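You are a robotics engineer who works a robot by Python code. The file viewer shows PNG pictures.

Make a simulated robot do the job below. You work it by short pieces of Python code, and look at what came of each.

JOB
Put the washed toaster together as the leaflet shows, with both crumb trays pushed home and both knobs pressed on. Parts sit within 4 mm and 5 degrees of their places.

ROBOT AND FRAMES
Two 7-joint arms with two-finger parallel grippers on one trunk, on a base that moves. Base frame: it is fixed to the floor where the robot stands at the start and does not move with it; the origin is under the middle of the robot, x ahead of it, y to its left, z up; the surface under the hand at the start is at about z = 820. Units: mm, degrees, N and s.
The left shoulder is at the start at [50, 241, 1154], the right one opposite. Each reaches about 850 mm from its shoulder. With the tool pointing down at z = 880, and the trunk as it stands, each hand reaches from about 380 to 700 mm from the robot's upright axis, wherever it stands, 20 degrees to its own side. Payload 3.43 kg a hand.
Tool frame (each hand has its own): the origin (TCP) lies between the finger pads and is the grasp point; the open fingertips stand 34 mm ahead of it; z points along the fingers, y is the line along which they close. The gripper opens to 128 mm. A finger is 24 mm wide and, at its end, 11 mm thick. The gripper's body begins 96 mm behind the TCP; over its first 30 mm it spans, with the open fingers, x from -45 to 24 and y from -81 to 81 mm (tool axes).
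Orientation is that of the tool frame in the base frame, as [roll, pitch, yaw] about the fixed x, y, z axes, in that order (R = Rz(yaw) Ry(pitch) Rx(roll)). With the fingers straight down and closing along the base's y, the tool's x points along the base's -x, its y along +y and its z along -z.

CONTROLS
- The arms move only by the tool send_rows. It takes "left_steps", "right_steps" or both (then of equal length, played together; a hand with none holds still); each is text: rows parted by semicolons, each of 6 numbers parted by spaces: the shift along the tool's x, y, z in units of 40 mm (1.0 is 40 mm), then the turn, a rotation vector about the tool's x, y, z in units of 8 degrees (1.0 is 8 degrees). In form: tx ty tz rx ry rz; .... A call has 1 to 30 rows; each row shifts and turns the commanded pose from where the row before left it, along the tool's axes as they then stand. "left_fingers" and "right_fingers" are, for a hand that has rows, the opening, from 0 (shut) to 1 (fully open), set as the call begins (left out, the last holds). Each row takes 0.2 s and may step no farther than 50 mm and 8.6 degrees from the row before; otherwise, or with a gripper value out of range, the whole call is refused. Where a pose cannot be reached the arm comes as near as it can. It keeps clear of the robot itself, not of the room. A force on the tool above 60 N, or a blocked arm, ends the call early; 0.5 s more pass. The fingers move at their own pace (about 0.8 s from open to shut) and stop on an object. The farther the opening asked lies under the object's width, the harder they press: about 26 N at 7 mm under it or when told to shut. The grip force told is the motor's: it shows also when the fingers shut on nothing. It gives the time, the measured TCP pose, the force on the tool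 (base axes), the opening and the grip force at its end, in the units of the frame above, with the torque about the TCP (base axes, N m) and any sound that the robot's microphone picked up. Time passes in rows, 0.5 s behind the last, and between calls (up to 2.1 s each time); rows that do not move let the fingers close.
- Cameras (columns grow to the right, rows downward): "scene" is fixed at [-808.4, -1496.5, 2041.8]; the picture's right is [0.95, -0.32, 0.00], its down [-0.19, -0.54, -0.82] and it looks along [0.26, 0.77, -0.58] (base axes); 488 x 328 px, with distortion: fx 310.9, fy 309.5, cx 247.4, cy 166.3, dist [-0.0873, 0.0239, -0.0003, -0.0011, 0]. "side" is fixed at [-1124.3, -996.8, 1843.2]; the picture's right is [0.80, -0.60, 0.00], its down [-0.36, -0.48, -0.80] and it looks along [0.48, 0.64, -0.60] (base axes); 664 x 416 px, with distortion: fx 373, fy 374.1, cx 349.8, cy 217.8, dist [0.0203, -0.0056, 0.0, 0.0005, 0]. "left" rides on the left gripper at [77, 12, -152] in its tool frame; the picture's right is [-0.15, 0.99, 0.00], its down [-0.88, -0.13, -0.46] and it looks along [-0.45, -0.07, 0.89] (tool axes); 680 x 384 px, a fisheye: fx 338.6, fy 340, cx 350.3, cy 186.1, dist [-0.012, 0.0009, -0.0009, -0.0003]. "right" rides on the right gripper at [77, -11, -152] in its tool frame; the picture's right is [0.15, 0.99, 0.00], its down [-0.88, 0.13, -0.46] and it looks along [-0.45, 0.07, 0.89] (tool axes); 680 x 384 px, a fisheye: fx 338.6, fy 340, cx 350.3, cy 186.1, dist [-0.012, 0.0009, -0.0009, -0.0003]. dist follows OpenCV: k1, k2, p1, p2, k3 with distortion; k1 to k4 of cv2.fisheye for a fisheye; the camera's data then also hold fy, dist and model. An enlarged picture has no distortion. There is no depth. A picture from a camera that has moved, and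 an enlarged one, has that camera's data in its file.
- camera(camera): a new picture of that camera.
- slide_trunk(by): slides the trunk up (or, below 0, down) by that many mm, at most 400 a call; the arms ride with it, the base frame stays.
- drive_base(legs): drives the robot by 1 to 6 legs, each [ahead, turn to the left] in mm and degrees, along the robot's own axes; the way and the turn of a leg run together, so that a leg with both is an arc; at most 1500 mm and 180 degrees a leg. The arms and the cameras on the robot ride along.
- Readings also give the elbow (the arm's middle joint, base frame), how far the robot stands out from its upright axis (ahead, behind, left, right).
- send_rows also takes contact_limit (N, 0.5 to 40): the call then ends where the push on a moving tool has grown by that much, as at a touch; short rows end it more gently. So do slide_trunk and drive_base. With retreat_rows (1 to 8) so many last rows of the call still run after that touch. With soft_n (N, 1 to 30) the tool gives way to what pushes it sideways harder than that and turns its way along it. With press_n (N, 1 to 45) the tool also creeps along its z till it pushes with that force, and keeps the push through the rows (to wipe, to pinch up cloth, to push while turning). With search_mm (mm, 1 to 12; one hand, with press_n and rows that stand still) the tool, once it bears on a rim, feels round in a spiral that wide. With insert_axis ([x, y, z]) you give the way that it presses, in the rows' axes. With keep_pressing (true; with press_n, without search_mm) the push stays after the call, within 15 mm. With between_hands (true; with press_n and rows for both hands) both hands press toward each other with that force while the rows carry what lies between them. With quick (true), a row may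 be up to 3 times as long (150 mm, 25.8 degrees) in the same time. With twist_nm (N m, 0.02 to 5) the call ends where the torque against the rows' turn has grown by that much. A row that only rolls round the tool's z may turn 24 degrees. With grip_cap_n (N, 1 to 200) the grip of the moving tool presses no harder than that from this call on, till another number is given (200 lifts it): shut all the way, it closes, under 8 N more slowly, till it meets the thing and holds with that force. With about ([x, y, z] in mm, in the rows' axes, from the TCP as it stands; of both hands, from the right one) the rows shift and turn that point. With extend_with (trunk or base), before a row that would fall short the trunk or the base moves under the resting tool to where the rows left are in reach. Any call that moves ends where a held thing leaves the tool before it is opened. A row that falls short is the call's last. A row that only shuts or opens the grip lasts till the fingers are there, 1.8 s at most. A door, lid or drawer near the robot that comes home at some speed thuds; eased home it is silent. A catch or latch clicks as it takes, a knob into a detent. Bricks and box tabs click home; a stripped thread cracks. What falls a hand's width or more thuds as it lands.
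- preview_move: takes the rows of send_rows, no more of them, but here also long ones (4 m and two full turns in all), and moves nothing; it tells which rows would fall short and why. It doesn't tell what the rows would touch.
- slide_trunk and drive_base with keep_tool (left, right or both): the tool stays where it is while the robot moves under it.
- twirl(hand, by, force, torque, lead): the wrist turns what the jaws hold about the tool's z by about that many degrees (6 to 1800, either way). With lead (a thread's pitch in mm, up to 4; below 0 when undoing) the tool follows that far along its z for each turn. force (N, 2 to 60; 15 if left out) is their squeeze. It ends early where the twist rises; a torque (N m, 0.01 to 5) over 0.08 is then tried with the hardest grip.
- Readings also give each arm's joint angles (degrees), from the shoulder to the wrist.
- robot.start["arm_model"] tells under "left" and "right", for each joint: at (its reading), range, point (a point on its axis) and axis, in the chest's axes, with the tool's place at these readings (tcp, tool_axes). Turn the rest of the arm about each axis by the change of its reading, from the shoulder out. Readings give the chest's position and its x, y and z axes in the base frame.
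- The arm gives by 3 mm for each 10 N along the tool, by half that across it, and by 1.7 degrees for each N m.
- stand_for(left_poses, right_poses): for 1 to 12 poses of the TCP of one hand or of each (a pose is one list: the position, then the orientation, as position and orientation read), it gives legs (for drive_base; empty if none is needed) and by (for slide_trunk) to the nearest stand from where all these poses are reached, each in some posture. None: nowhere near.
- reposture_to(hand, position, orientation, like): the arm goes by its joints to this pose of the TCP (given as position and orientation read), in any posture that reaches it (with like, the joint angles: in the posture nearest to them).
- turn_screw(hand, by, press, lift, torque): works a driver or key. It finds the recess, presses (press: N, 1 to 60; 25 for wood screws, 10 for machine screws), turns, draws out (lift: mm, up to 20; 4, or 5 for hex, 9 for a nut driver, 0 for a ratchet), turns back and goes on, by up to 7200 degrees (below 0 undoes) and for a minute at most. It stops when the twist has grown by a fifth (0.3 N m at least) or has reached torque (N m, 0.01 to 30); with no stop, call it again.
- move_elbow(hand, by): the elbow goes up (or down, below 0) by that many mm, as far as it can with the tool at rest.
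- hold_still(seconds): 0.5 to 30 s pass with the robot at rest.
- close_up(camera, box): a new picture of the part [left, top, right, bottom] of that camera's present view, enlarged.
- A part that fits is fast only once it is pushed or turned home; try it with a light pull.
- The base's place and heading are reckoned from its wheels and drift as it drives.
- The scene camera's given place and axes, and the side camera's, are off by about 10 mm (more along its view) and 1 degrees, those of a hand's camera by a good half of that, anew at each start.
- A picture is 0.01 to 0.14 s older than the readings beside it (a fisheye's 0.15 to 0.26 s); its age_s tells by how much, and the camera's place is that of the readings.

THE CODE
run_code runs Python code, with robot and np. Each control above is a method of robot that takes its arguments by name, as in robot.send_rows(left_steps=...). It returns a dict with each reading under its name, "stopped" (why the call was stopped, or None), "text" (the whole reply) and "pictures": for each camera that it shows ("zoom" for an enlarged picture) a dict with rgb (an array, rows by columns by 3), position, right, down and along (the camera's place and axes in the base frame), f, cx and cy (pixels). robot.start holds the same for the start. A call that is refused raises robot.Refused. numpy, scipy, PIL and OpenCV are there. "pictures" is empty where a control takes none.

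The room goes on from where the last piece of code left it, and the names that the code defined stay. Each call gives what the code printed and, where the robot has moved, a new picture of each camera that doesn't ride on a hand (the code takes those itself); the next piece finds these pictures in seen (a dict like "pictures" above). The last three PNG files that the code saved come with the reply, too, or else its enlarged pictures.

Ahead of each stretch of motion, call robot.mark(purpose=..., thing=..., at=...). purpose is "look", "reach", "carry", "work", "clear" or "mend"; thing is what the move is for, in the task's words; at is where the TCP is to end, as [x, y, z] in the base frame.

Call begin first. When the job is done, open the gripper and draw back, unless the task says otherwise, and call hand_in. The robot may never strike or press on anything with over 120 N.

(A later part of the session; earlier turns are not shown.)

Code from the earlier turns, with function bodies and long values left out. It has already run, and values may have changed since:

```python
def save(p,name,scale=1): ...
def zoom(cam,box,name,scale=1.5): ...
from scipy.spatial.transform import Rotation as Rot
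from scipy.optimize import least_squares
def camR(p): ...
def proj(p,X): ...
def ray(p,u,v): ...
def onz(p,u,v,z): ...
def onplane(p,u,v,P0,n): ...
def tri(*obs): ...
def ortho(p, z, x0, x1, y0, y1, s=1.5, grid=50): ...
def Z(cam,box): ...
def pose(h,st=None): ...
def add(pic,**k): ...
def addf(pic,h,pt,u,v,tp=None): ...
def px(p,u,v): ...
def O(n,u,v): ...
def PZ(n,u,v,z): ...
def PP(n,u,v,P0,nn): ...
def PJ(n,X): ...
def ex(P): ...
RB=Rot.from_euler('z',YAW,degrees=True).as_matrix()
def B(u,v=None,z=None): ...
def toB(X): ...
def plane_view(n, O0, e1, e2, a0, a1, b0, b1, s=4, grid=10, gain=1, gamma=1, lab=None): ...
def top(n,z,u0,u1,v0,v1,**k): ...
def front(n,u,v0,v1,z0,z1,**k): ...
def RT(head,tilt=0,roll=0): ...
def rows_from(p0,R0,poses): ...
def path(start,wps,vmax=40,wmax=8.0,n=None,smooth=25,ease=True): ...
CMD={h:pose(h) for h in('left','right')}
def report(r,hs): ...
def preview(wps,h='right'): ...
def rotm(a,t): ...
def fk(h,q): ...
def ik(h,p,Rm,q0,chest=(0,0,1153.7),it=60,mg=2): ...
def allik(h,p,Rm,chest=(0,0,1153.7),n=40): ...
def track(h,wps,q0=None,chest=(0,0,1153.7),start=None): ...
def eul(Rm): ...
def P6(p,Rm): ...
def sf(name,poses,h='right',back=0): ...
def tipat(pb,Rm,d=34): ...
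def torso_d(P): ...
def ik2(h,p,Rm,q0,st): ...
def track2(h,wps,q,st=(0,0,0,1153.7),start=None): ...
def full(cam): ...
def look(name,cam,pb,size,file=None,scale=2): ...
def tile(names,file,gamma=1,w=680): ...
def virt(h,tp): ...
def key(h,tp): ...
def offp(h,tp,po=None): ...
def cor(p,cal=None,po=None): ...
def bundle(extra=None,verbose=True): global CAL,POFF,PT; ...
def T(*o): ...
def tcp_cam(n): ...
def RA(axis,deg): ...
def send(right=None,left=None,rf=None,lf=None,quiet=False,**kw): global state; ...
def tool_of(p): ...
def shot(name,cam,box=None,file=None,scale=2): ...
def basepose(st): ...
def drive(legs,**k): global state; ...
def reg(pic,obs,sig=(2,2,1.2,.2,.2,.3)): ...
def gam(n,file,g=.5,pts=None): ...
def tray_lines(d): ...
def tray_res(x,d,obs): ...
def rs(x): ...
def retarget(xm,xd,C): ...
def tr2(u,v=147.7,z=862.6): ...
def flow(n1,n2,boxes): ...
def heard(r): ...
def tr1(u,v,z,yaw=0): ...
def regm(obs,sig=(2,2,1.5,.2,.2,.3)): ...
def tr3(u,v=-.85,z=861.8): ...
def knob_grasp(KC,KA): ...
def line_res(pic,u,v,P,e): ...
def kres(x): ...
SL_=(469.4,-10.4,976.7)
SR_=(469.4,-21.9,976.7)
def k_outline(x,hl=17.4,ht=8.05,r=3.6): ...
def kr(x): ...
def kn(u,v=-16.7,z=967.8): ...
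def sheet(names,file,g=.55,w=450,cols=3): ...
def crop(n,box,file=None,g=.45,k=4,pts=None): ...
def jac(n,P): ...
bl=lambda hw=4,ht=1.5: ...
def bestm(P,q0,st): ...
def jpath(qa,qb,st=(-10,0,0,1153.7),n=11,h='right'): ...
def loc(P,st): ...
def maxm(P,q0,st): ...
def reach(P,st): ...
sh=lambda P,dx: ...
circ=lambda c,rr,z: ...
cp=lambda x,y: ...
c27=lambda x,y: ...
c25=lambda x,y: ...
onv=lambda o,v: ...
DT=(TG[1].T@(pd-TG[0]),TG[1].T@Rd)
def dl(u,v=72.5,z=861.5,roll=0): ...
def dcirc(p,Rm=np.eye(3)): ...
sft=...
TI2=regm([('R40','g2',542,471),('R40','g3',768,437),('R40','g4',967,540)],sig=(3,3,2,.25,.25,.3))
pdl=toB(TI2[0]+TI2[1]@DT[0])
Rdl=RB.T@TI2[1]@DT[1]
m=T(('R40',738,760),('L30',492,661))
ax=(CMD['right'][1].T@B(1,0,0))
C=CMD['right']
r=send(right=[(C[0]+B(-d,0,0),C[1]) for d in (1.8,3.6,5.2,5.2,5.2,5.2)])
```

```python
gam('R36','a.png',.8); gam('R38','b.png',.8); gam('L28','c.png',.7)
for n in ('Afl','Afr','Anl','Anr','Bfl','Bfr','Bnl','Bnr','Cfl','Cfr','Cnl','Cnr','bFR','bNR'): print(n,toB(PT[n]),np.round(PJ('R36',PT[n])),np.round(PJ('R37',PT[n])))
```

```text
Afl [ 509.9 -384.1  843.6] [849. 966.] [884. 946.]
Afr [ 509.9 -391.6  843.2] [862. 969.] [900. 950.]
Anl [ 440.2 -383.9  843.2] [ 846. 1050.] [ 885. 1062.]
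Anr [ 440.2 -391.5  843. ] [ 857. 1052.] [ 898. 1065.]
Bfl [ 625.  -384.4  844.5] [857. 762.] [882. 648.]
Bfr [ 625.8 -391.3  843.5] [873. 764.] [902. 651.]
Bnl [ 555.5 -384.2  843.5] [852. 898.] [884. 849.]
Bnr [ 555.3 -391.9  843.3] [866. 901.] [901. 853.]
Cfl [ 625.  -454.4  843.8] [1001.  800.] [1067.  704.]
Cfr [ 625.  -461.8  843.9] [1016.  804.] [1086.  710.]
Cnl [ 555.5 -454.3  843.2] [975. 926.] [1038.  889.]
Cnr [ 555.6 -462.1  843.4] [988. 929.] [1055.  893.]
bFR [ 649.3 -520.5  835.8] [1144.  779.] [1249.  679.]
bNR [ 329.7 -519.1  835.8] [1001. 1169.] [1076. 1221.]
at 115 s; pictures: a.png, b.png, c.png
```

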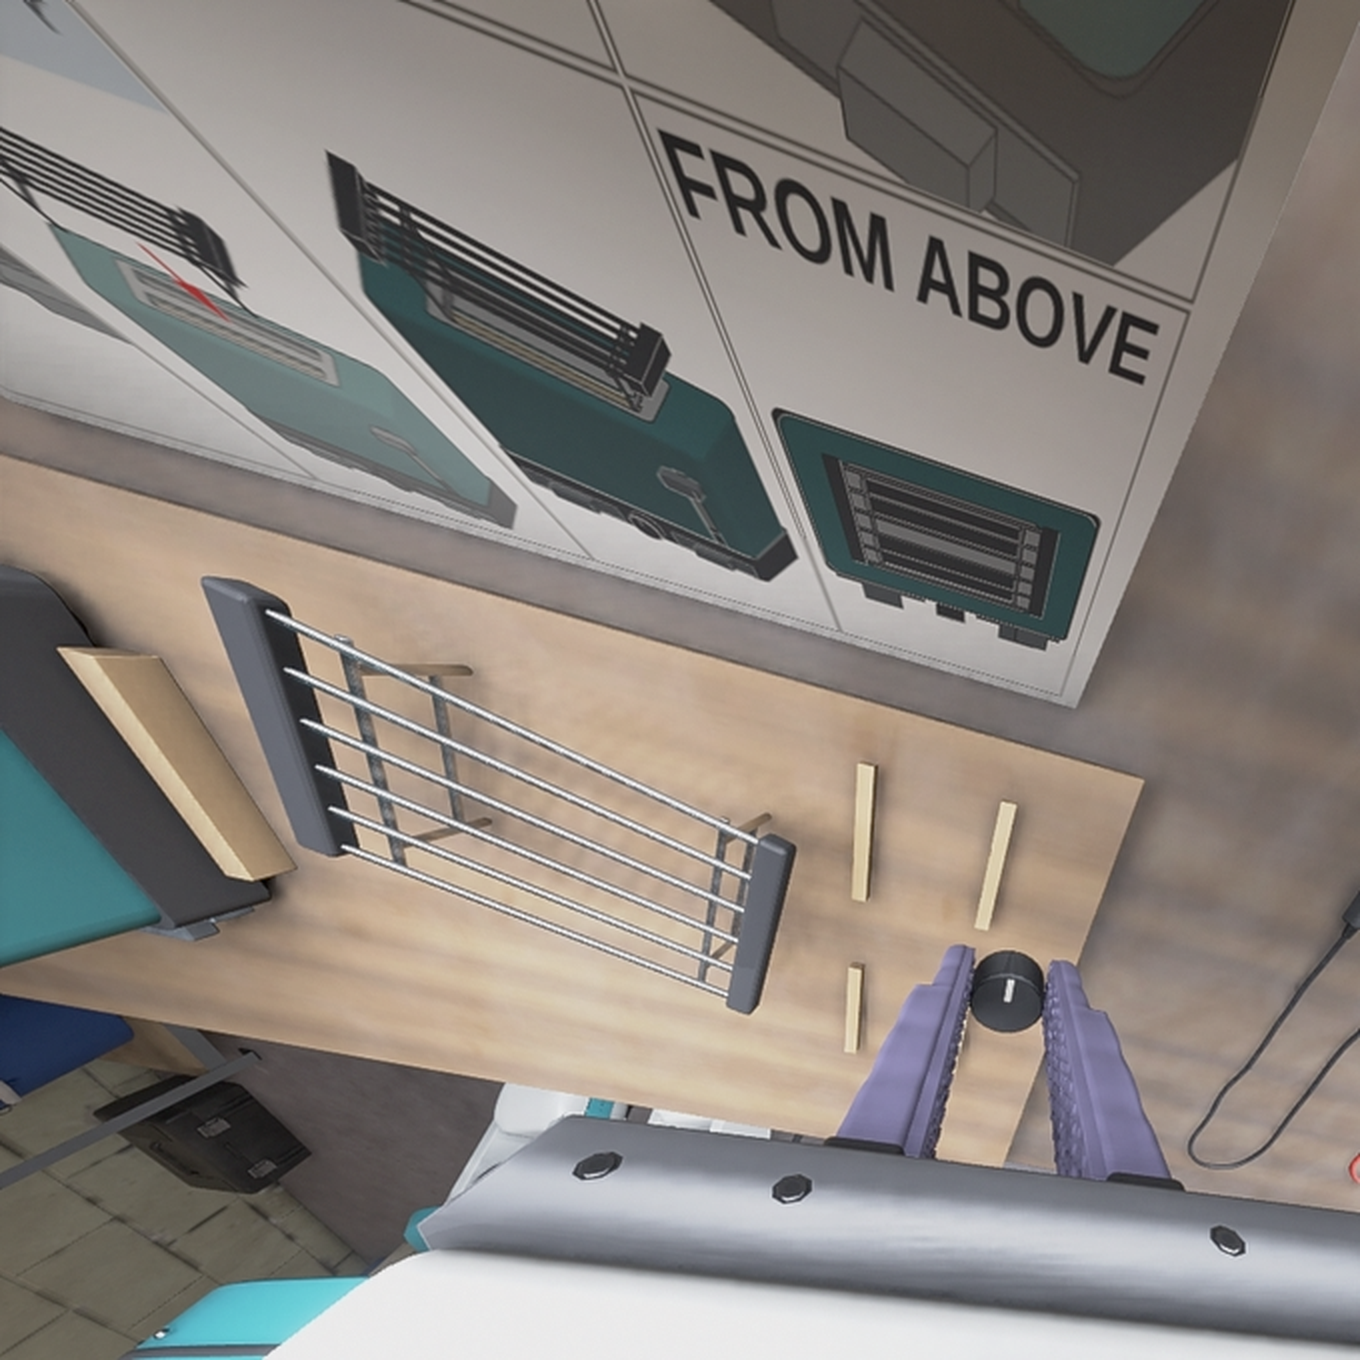

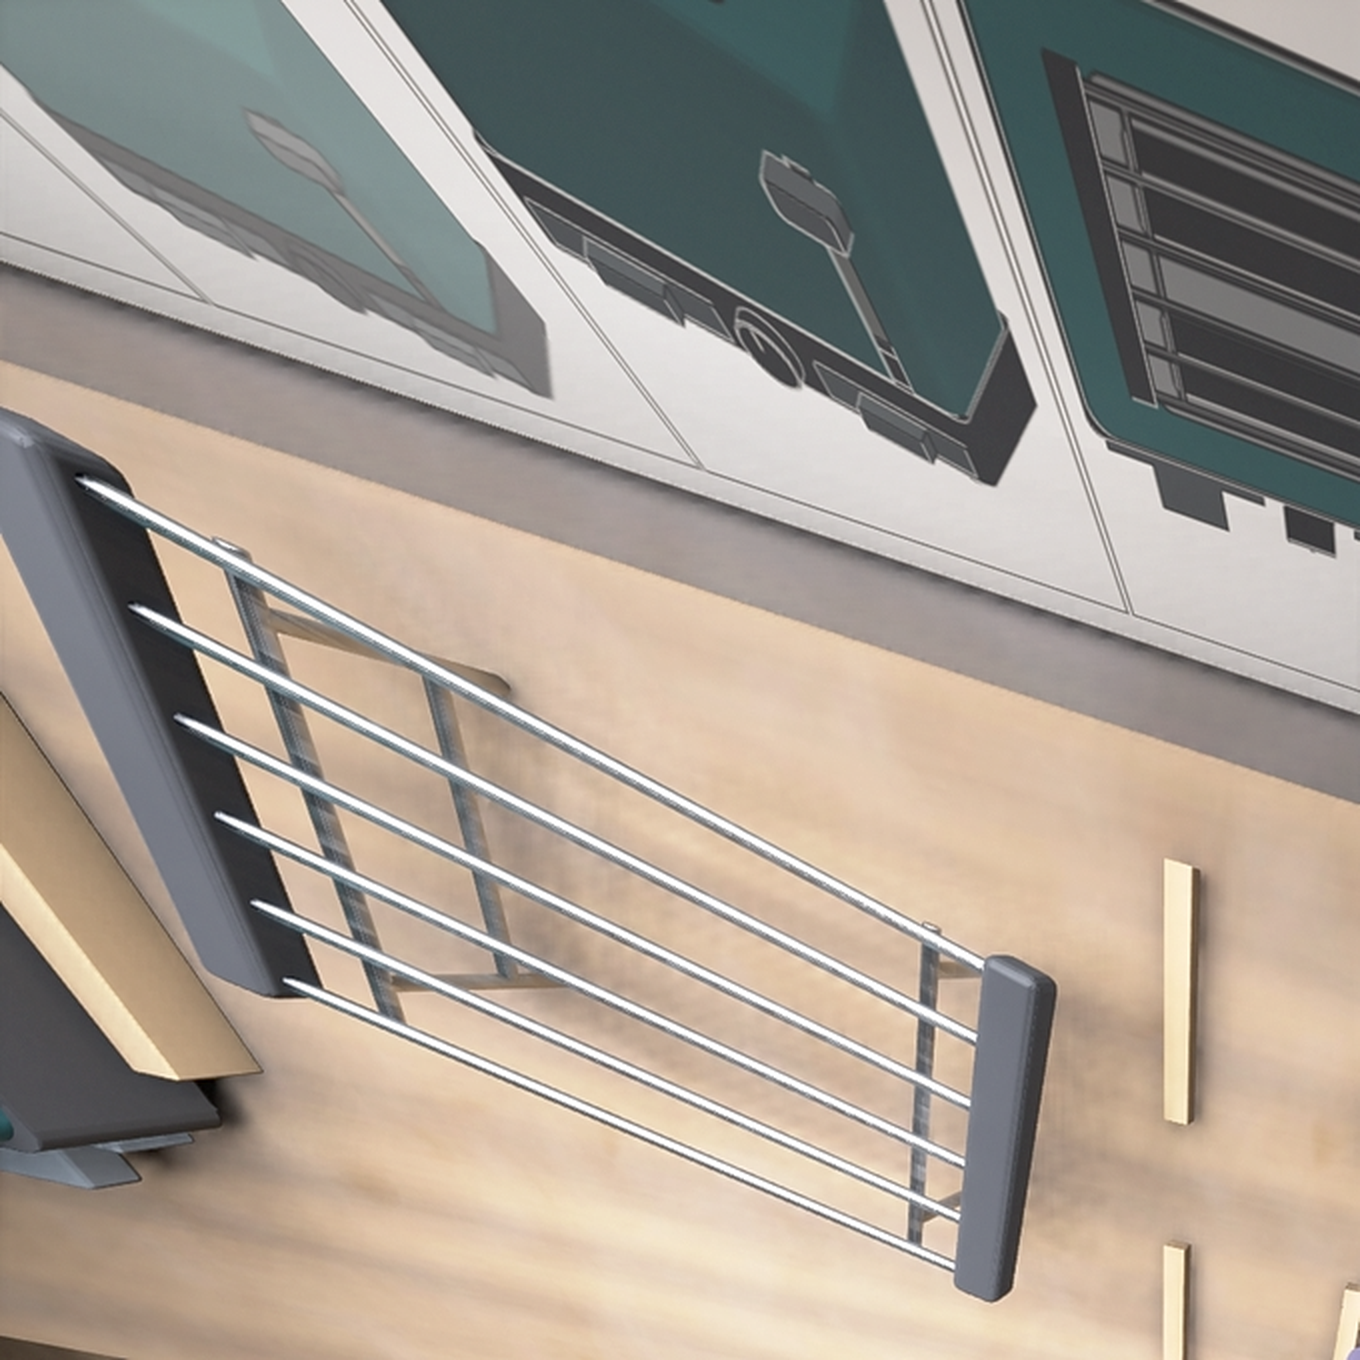

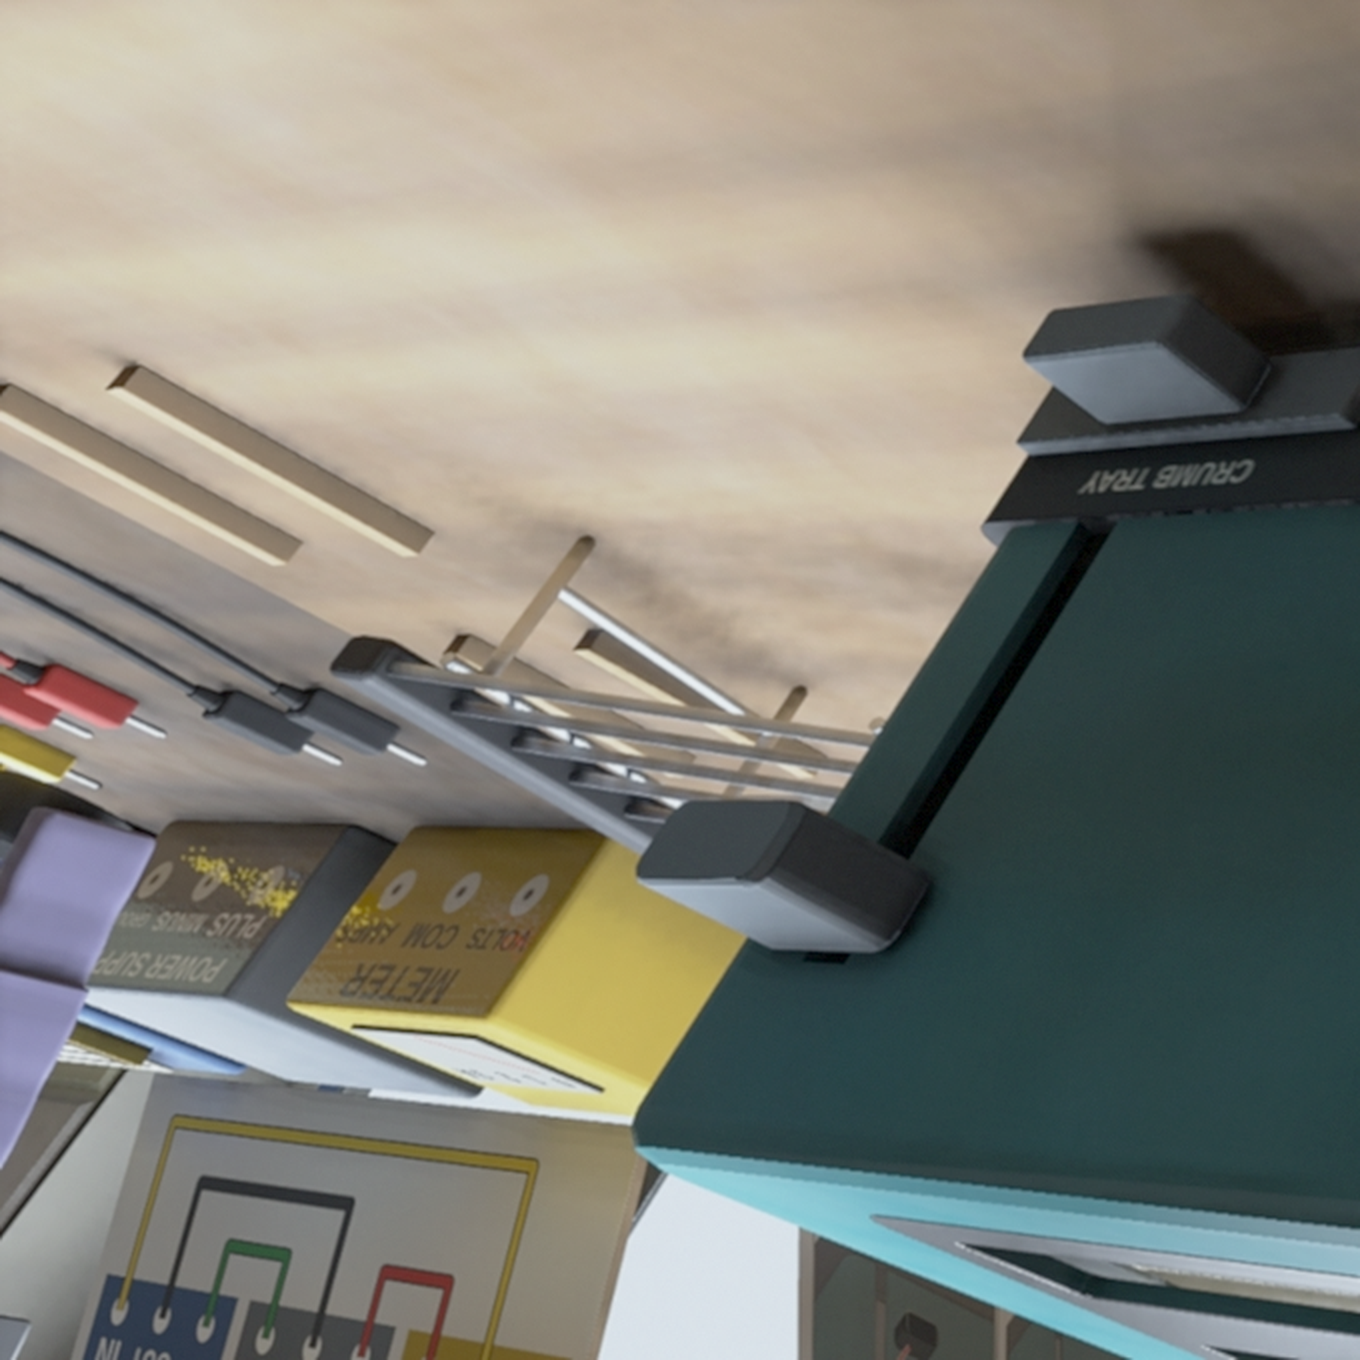

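```python
regm([('R36','Bfl',859,764),('R36','Bnl',853,899),('R36','Cfl',1002,802),('R36','Cnl',976,927),('R36','bFR',1145,781),('R36','Anl',846,1051)],sig=(3,3,2,.25,.25,.3))
regm([('R37','Bfl',890,657),('R37','Bnl',891,856),('R37','Cfl',1073,713),('R37','Cnl',1044,895),('R37','bFR',1254,687),('R37','Anl',890,1066),('R38','Bfl',1165,859),('R38','Bnl',1166,1121)],sig=(3,3,2,.25,.25,.3))
print(PJ('L28',PT['Anl']),PJ('L28',PT['Afl']),PJ('L28',B(SL_)),PJ('L28',B(SR_)))
regm([('L28','Anl',128,389),('L28','Afl',418,556),('L28',SL_,845,963),('L28',SR_,803,959)],sig=(3,3,2,.25,.25,.3))
def rres(x):
    cu,cv,ya,zr,hw,ll,lw,zl,zu=x; s=np.array([np.cos(np.radians(ya)),np.sin(np.radians(ya)),0]); l=np.array([-s[1],s[0],0]); z=np.array([0,0,1.]); c=np.array([cu,cv,0])
    o=[]
    for pic,pts,P,e in [('R36',[(268,612),(760,842)],c+hw*s+zr*z,l),('R36',[(343,848),(728,997)],c-hw*s+zr*z,l),('R38',[(82,481),(985,968)],c+hw*s+zr*z,l),('R38',[(287,983),(955,1268)],c-hw*s+zr*z,l),
        ('R38',[(132,607),(977,1039)],c+.6*hw*s+zr*z,l),('R38',[(255,905),(960,1218)],c-.6*hw*s+zr*z,l),
        ('L28',[(392,672),(868,740)],c-hw*s+zr*z,l),('L28',[(460,704),(855,769)],c-.6*hw*s+zr*z,l),
        ('R38',[(243,585),(390,1012)],c+ll*l+zu*z,s),('R38',[(929,960),(914,1240)],c-ll*l+zu*z,s),('R36',[(347,660),(399,862)],c+ll*l+zu*z,s),('R36',[(721,840),(703,980)],c-ll*l+zu*z,s),('L28',[(450,659),(630,773)],c-ll*l+zu*z,s),
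        ('R38',[(437,690),(507,972)],c+ll*l+zl*z,s),('R36',[(438,695),(458,822)],c+ll*l+zl*z,s),('L28',[(565,595),(745,718)],c-ll*l+zl*z,s),
        ('R36',[(362,670),(466,670)],c+ll*l+lw*s,z),('R36',[(408,843),(486,822)],c+ll*l-lw*s,z),('R38',[(270,620),(500,685)],c+ll*l+lw*s,z),('R38',[(400,985),(550,981)],c+ll*l-lw*s,z),
        ('L28',[(586,543),(492,668)],c-ll*l-lw*s,z),('L28',[(799,694),(732,793)],c-ll*l+lw*s,z)]:
        o+=[line_res(pic,u,v,P,e) for u,v in pts]
    return o
s=least_squares(rres,[555,-265,-14,885,45,62,28,850,882]); RM=s.x; print(np.round(RM,1),'rms',np.sqrt(np.mean(s.fun**2)),np.abs(s.fun).max())
def rack_lines(x,dz=0):
    cu,cv,ya,zr,hw,ll,lw,zl,zu=x; s=np.array([np.cos(np.radians(ya)),np.sin(np.radians(ya)),0]); l=np.array([-s[1],s[0],0]); z=np.array([0,0,1.]); c=np.array([cu,cv,dz])
    L_=[[c+k*hw*s+zr*z+t*80*l for t in(-1,1)] for k in(-1,-.6,-.2,.2,.6,1)]
    for t in(-1,1):
        L_+=[[c+t*ll*l+zu*z+k*(hw+2)*s for k in(-1,1)],[c+t*ll*l+zl*z+k*lw*s for k in(-1,1)]]+[[c+t*ll*l+k*lw*s+zz*z for zz in(836,zu)] for k in(-1,1)]
    return L_
gam('R36','a.png',.8,pts=rack_lines(RM)); gam('S14','b.png',.8,pts=rack_lines(RM)); gam('L26','c.png',.8,pts=rack_lines(RM))
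```

```text
reg off [ 0.6  0.6 -0.2] [0.01, -0.0, 0.03] rms 0.16 tcp [ 580.1 -472.5  958.6]
reg off [ 1.9  3.  -0.1] [0.03, -0.01, -0.07] rms 0.38 tcp [ 525.6 -491.8  958.7]
[142.8 381.5] [437.9 549.8] [864.6 955.1] [823.9 953. ]
reg off [-0.5  3.6 -0.5] [0.13, 0.17, 0.12] rms 0.87 tcp [ 377.7  365.1 1008.1]
[ 567.7 -263.6  -14.   885.9   45.7   67.1   36.8  852.3  882.4] rms 0.3708095186175541 1.0859882813818647
at 115 s; pictures: a.png, b.png, c.png
```

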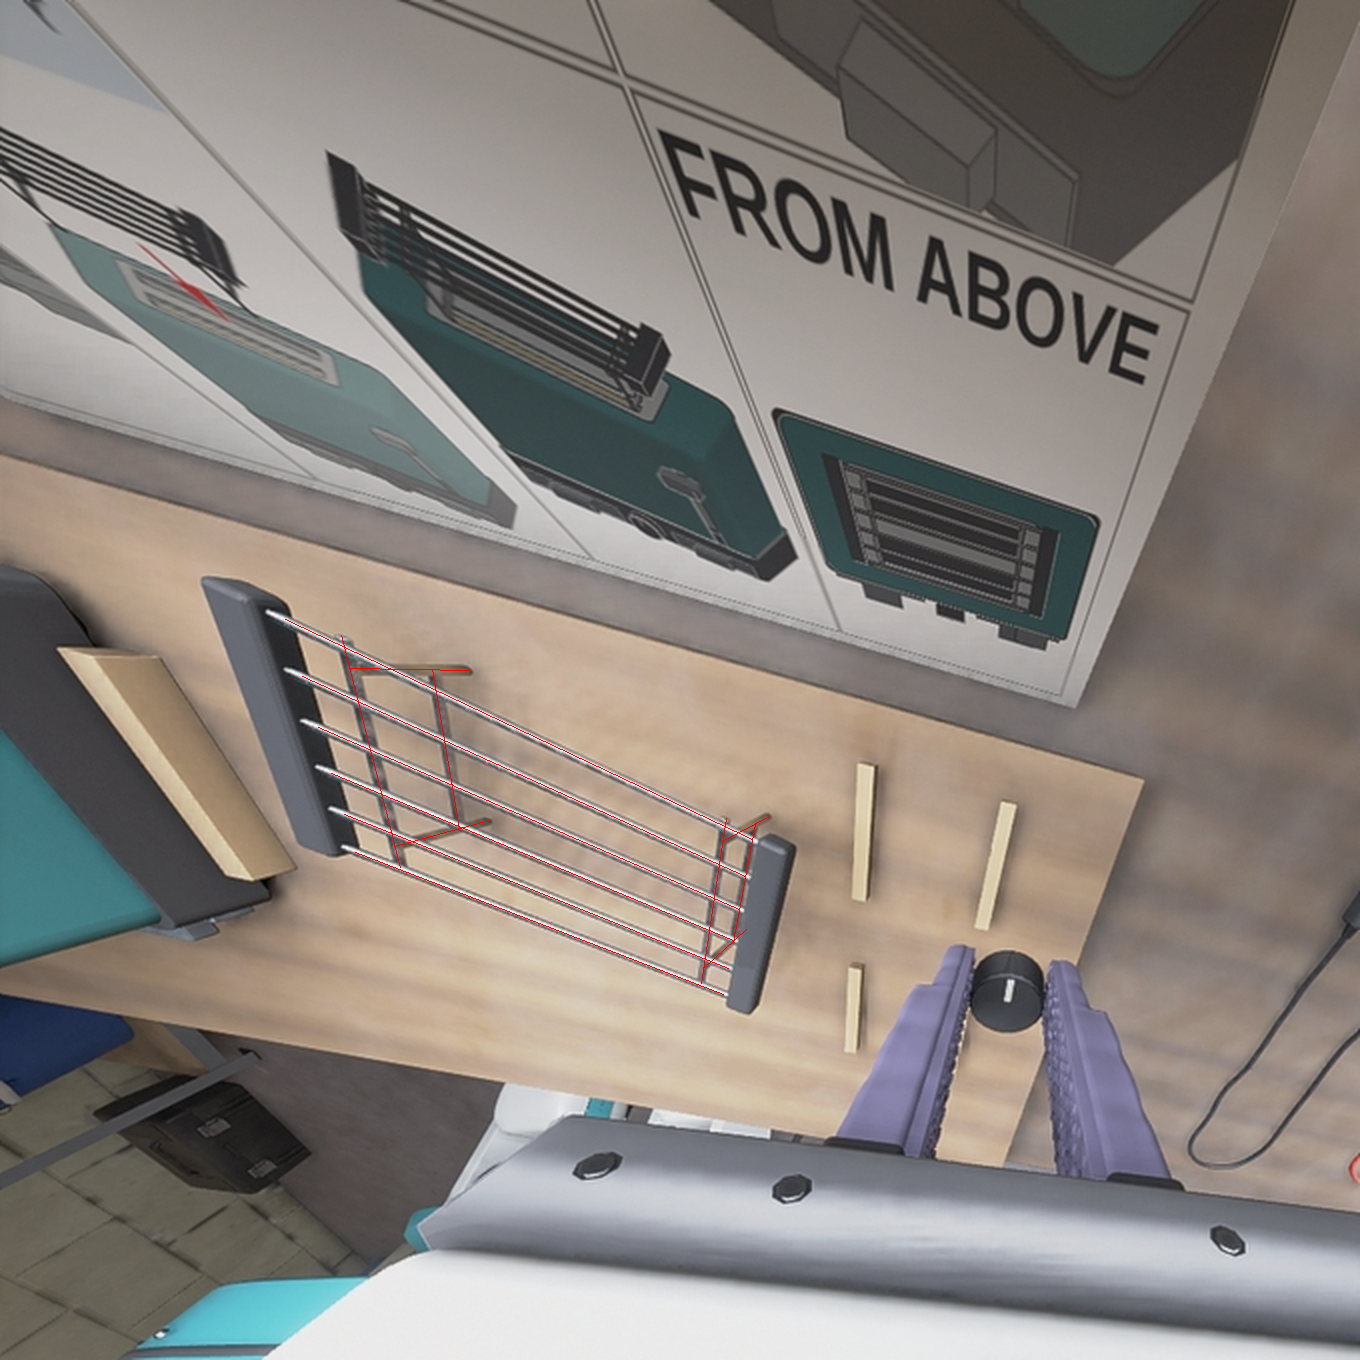

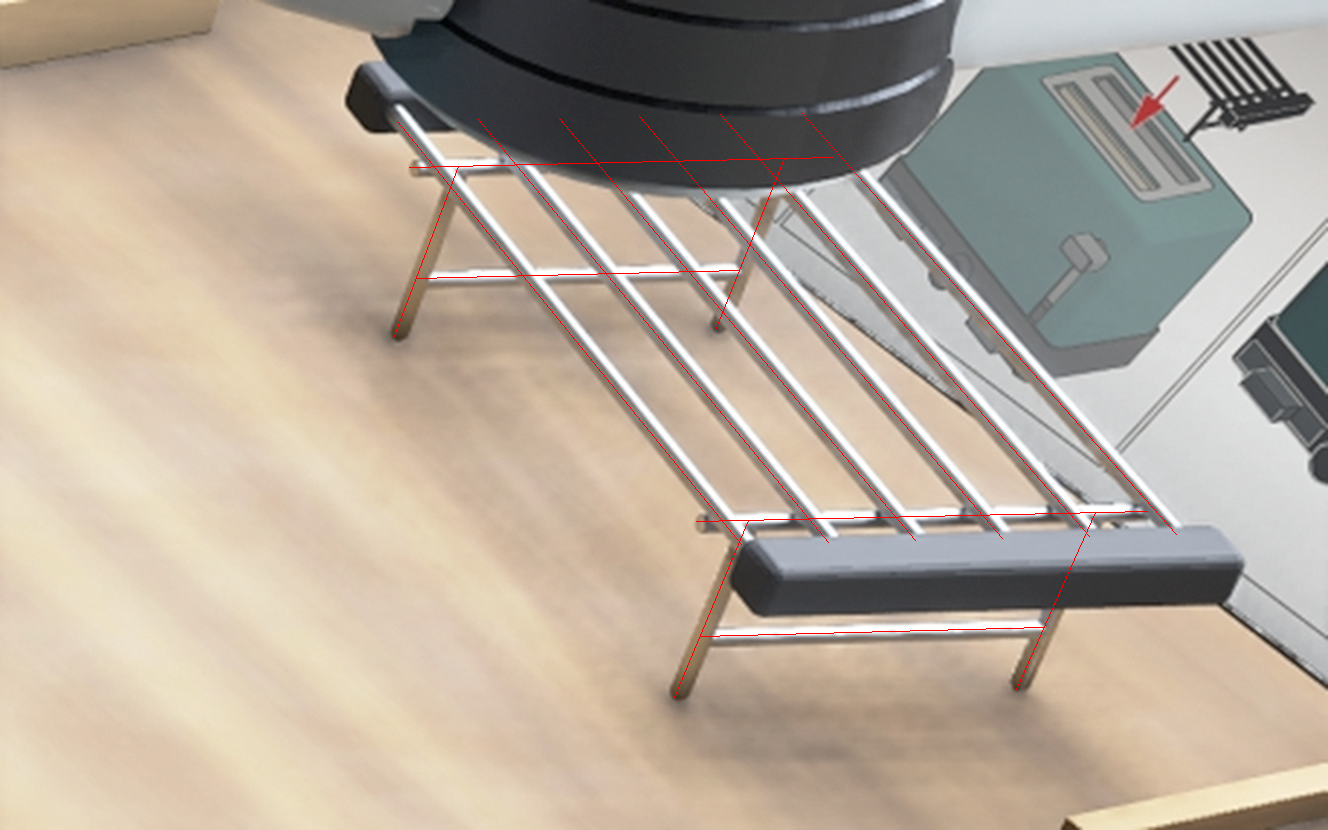

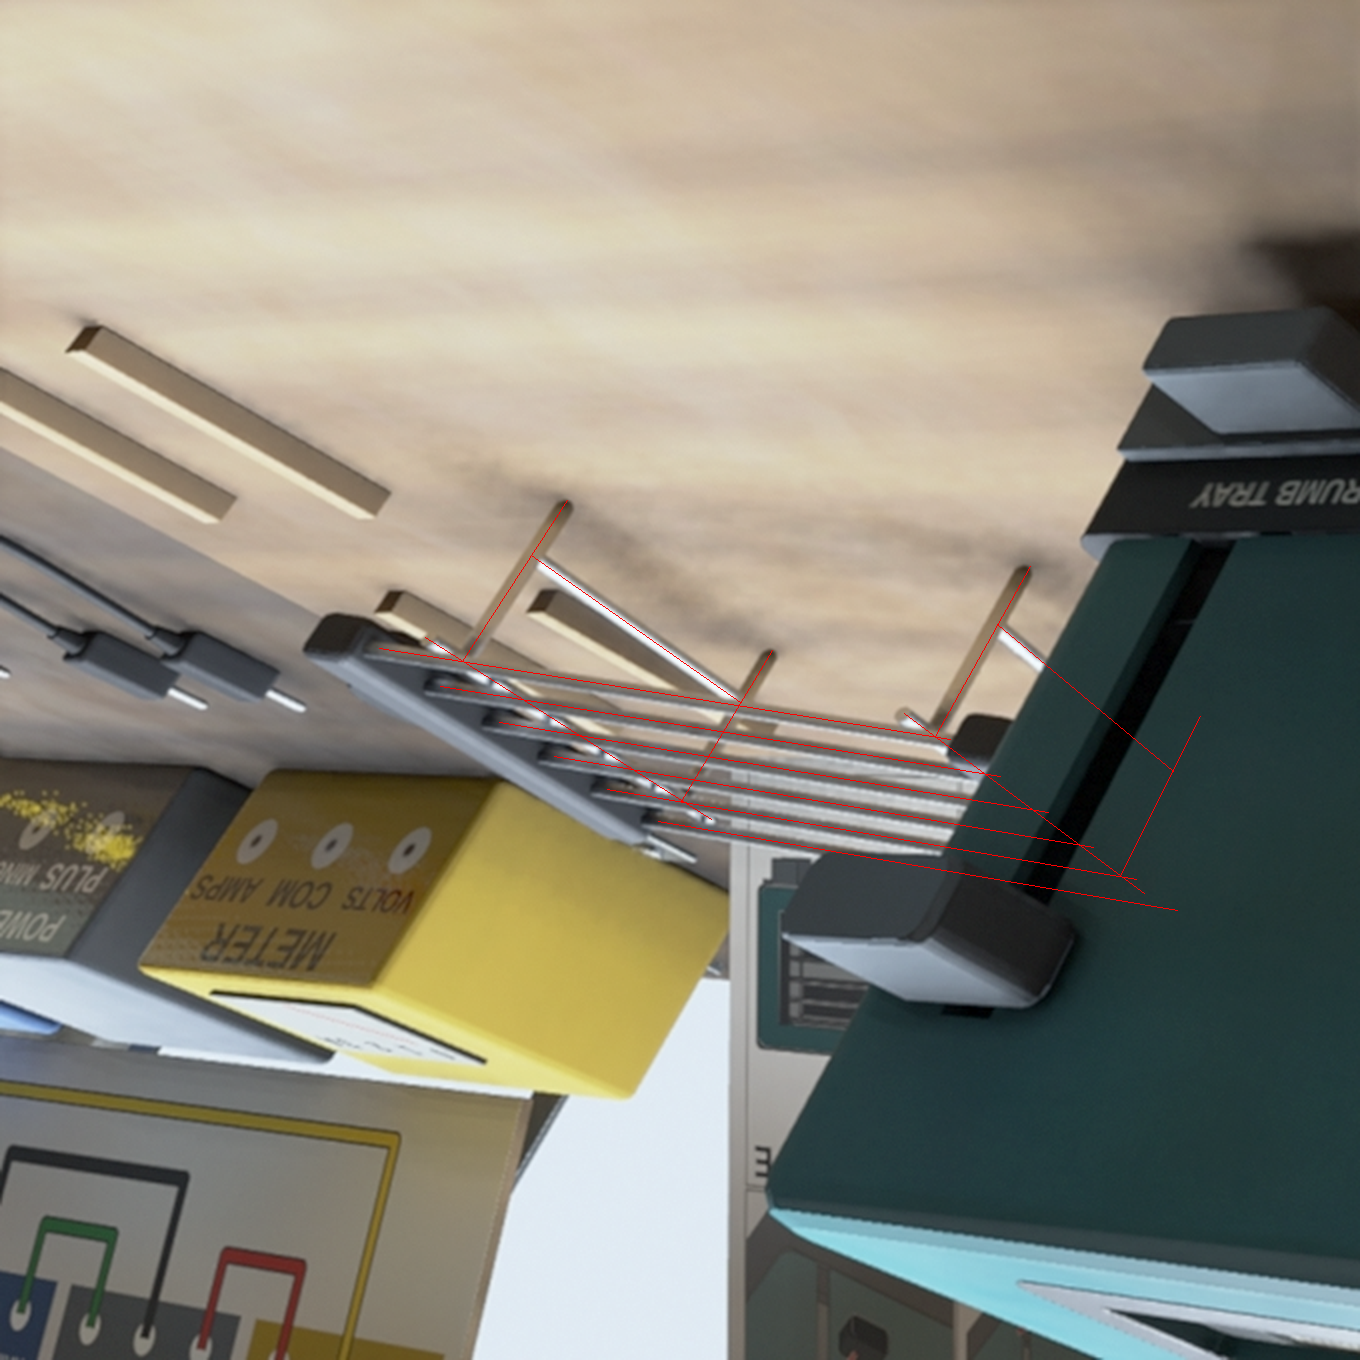

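```python
C=CMD['right']; N=(C[0]+B(2.2,0,.6),C[1])
RRG=RT(270+RM[2]); GR=tipat((RM[0],RM[1],RM[3]-12),RRG); PRER=(GR[0]+B(0,0,45),RRG)
OUT=[(N[0]-N[1][:,2]*28,N[1]),(B(388,58,912),RT(0,52,180))]
TO=[(B(395,-20,950),RT(0,22,180)),(B(440,-160,975),RT(215,0)),(B(545,-255,972),RT(252)),PRER]
r1=[N]*3+path(N,OUT,vmax=35,smooth=12); r2=path(OUT[-1],TO,vmax=42,smooth=22)
PL=(B(540.4,72.5,1073),RT(270))
UP=[GR,(GR[0]+B(0,0,60),RRG),(B(556,-215,1075),RT(260)),(B(545,-120,1116),RT(266)),(B(540.4,40,1114),RT(270)),(PL[0]+B(0,0,24),PL[1]),PL]
print(len(r1),len(r2)); preview([r1[5],r1[-1]]+r2[1::2]+[PRER]+UP)
def clear_pts(P,gap):
    return np.array([toB(P[0]+P[1]@[x,s*y,z]) for s in(1,-1) for x,y,z in[(12,gap/2,34),(12,gap/2+11,34),(-12,gap/2+11,34),(12,gap/2+22,0),(24,81,-96),(-45,81,-96)]]+[toB(P[0]+P[1]@[105,s*30,-135]) for s in(1,-1)])
def boxd(P,lo,hi): return np.linalg.norm(np.maximum(np.maximum(np.array(lo)-P,P-np.array(hi)),0),axis=1).min()
OB={'toaster':((467,-55,836),(613,200,1016)),'lever':((445,-36,957),(470,3,976)),'rack':((495,-370,836),(640,-160,891)),'hL':((443,127,840),(467,168,858)),'hR':((443,-21,840),(467,19,858))}
for k,(lo,hi) in OB.items(): print(k,np.round(min(boxd(clear_pts(P,110),lo,hi) for P in r2)),np.round(min(boxd(clear_pts(P,42),lo,hi) for P in r1[4:])))
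```

```text
8 16
every row is in reach
toaster 45.0 33.0
lever 38.0 62.0
rack 28.0 200.0
hL 46.0 33.0
hR 45.0 25.0
at 115 s; pictures: scene, side
```

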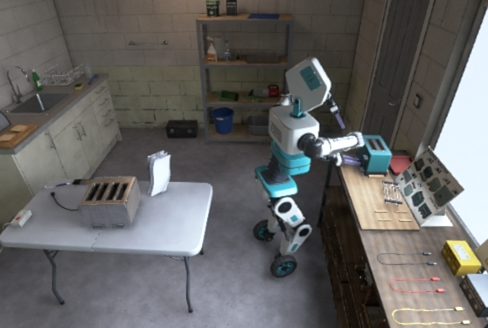

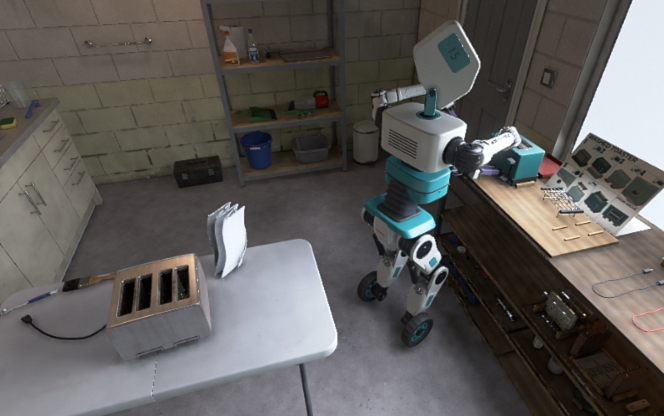

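```python
robot.mark(purpose='clear',thing='dial',at=OUT[-1][0].tolist())
r=send(right=r1,rf=42); heard(r)
look('R44','right',(465,72.5,880),300)
if not r['stopped']:
    robot.mark(purpose='reach',thing='warming rack',at=PRER[0].tolist())
    r=send(right=r2,rf=112); heard(r)
    look('R45','right',(568,-275,870),260,file='a.png'); look('L34','left',(460,72.5,880),200); gam('L34','b.png',.5); gam('R44','c.png',.5)
```

```text
t 116.9 stopped: None
right B [388.1  57.4 910.4] err [ 0.1 -0.6 -1.6] [0.1 0.8 0.1] F [ 0.  -0.1  0.1] T [0.01, -0.03, -0.02] gap 41.8 0.0 q [98.7, 8.9, -117.7, 121.0, -132.6, 100.3, 137.4]
right joints allow a turn about the tool's z of [50.0, -170.0]
chest [-67.5, -0.7, 1159.3]
   extra: []
t 120.5 stopped: None
right B [ 568.7 -264.2  951.5] err [ 1.  -0.7 -1.4] [-0.1  0.5  0.1] F [ 0.5  0.8 -0.3] T [-0.01, -0.0, 0.0] gap 111.3 0.1 q [102.7, 60.3, -103.9, 75.9, -83.0, 89.4, -41.1]
right joints allow a turn about the tool's z of [210.0, -130.0]
chest [-67.1, -1.4, 1157.5]
   extra: []
at 120 s; pictures: scene, side, a.png, b.png, c.png
```

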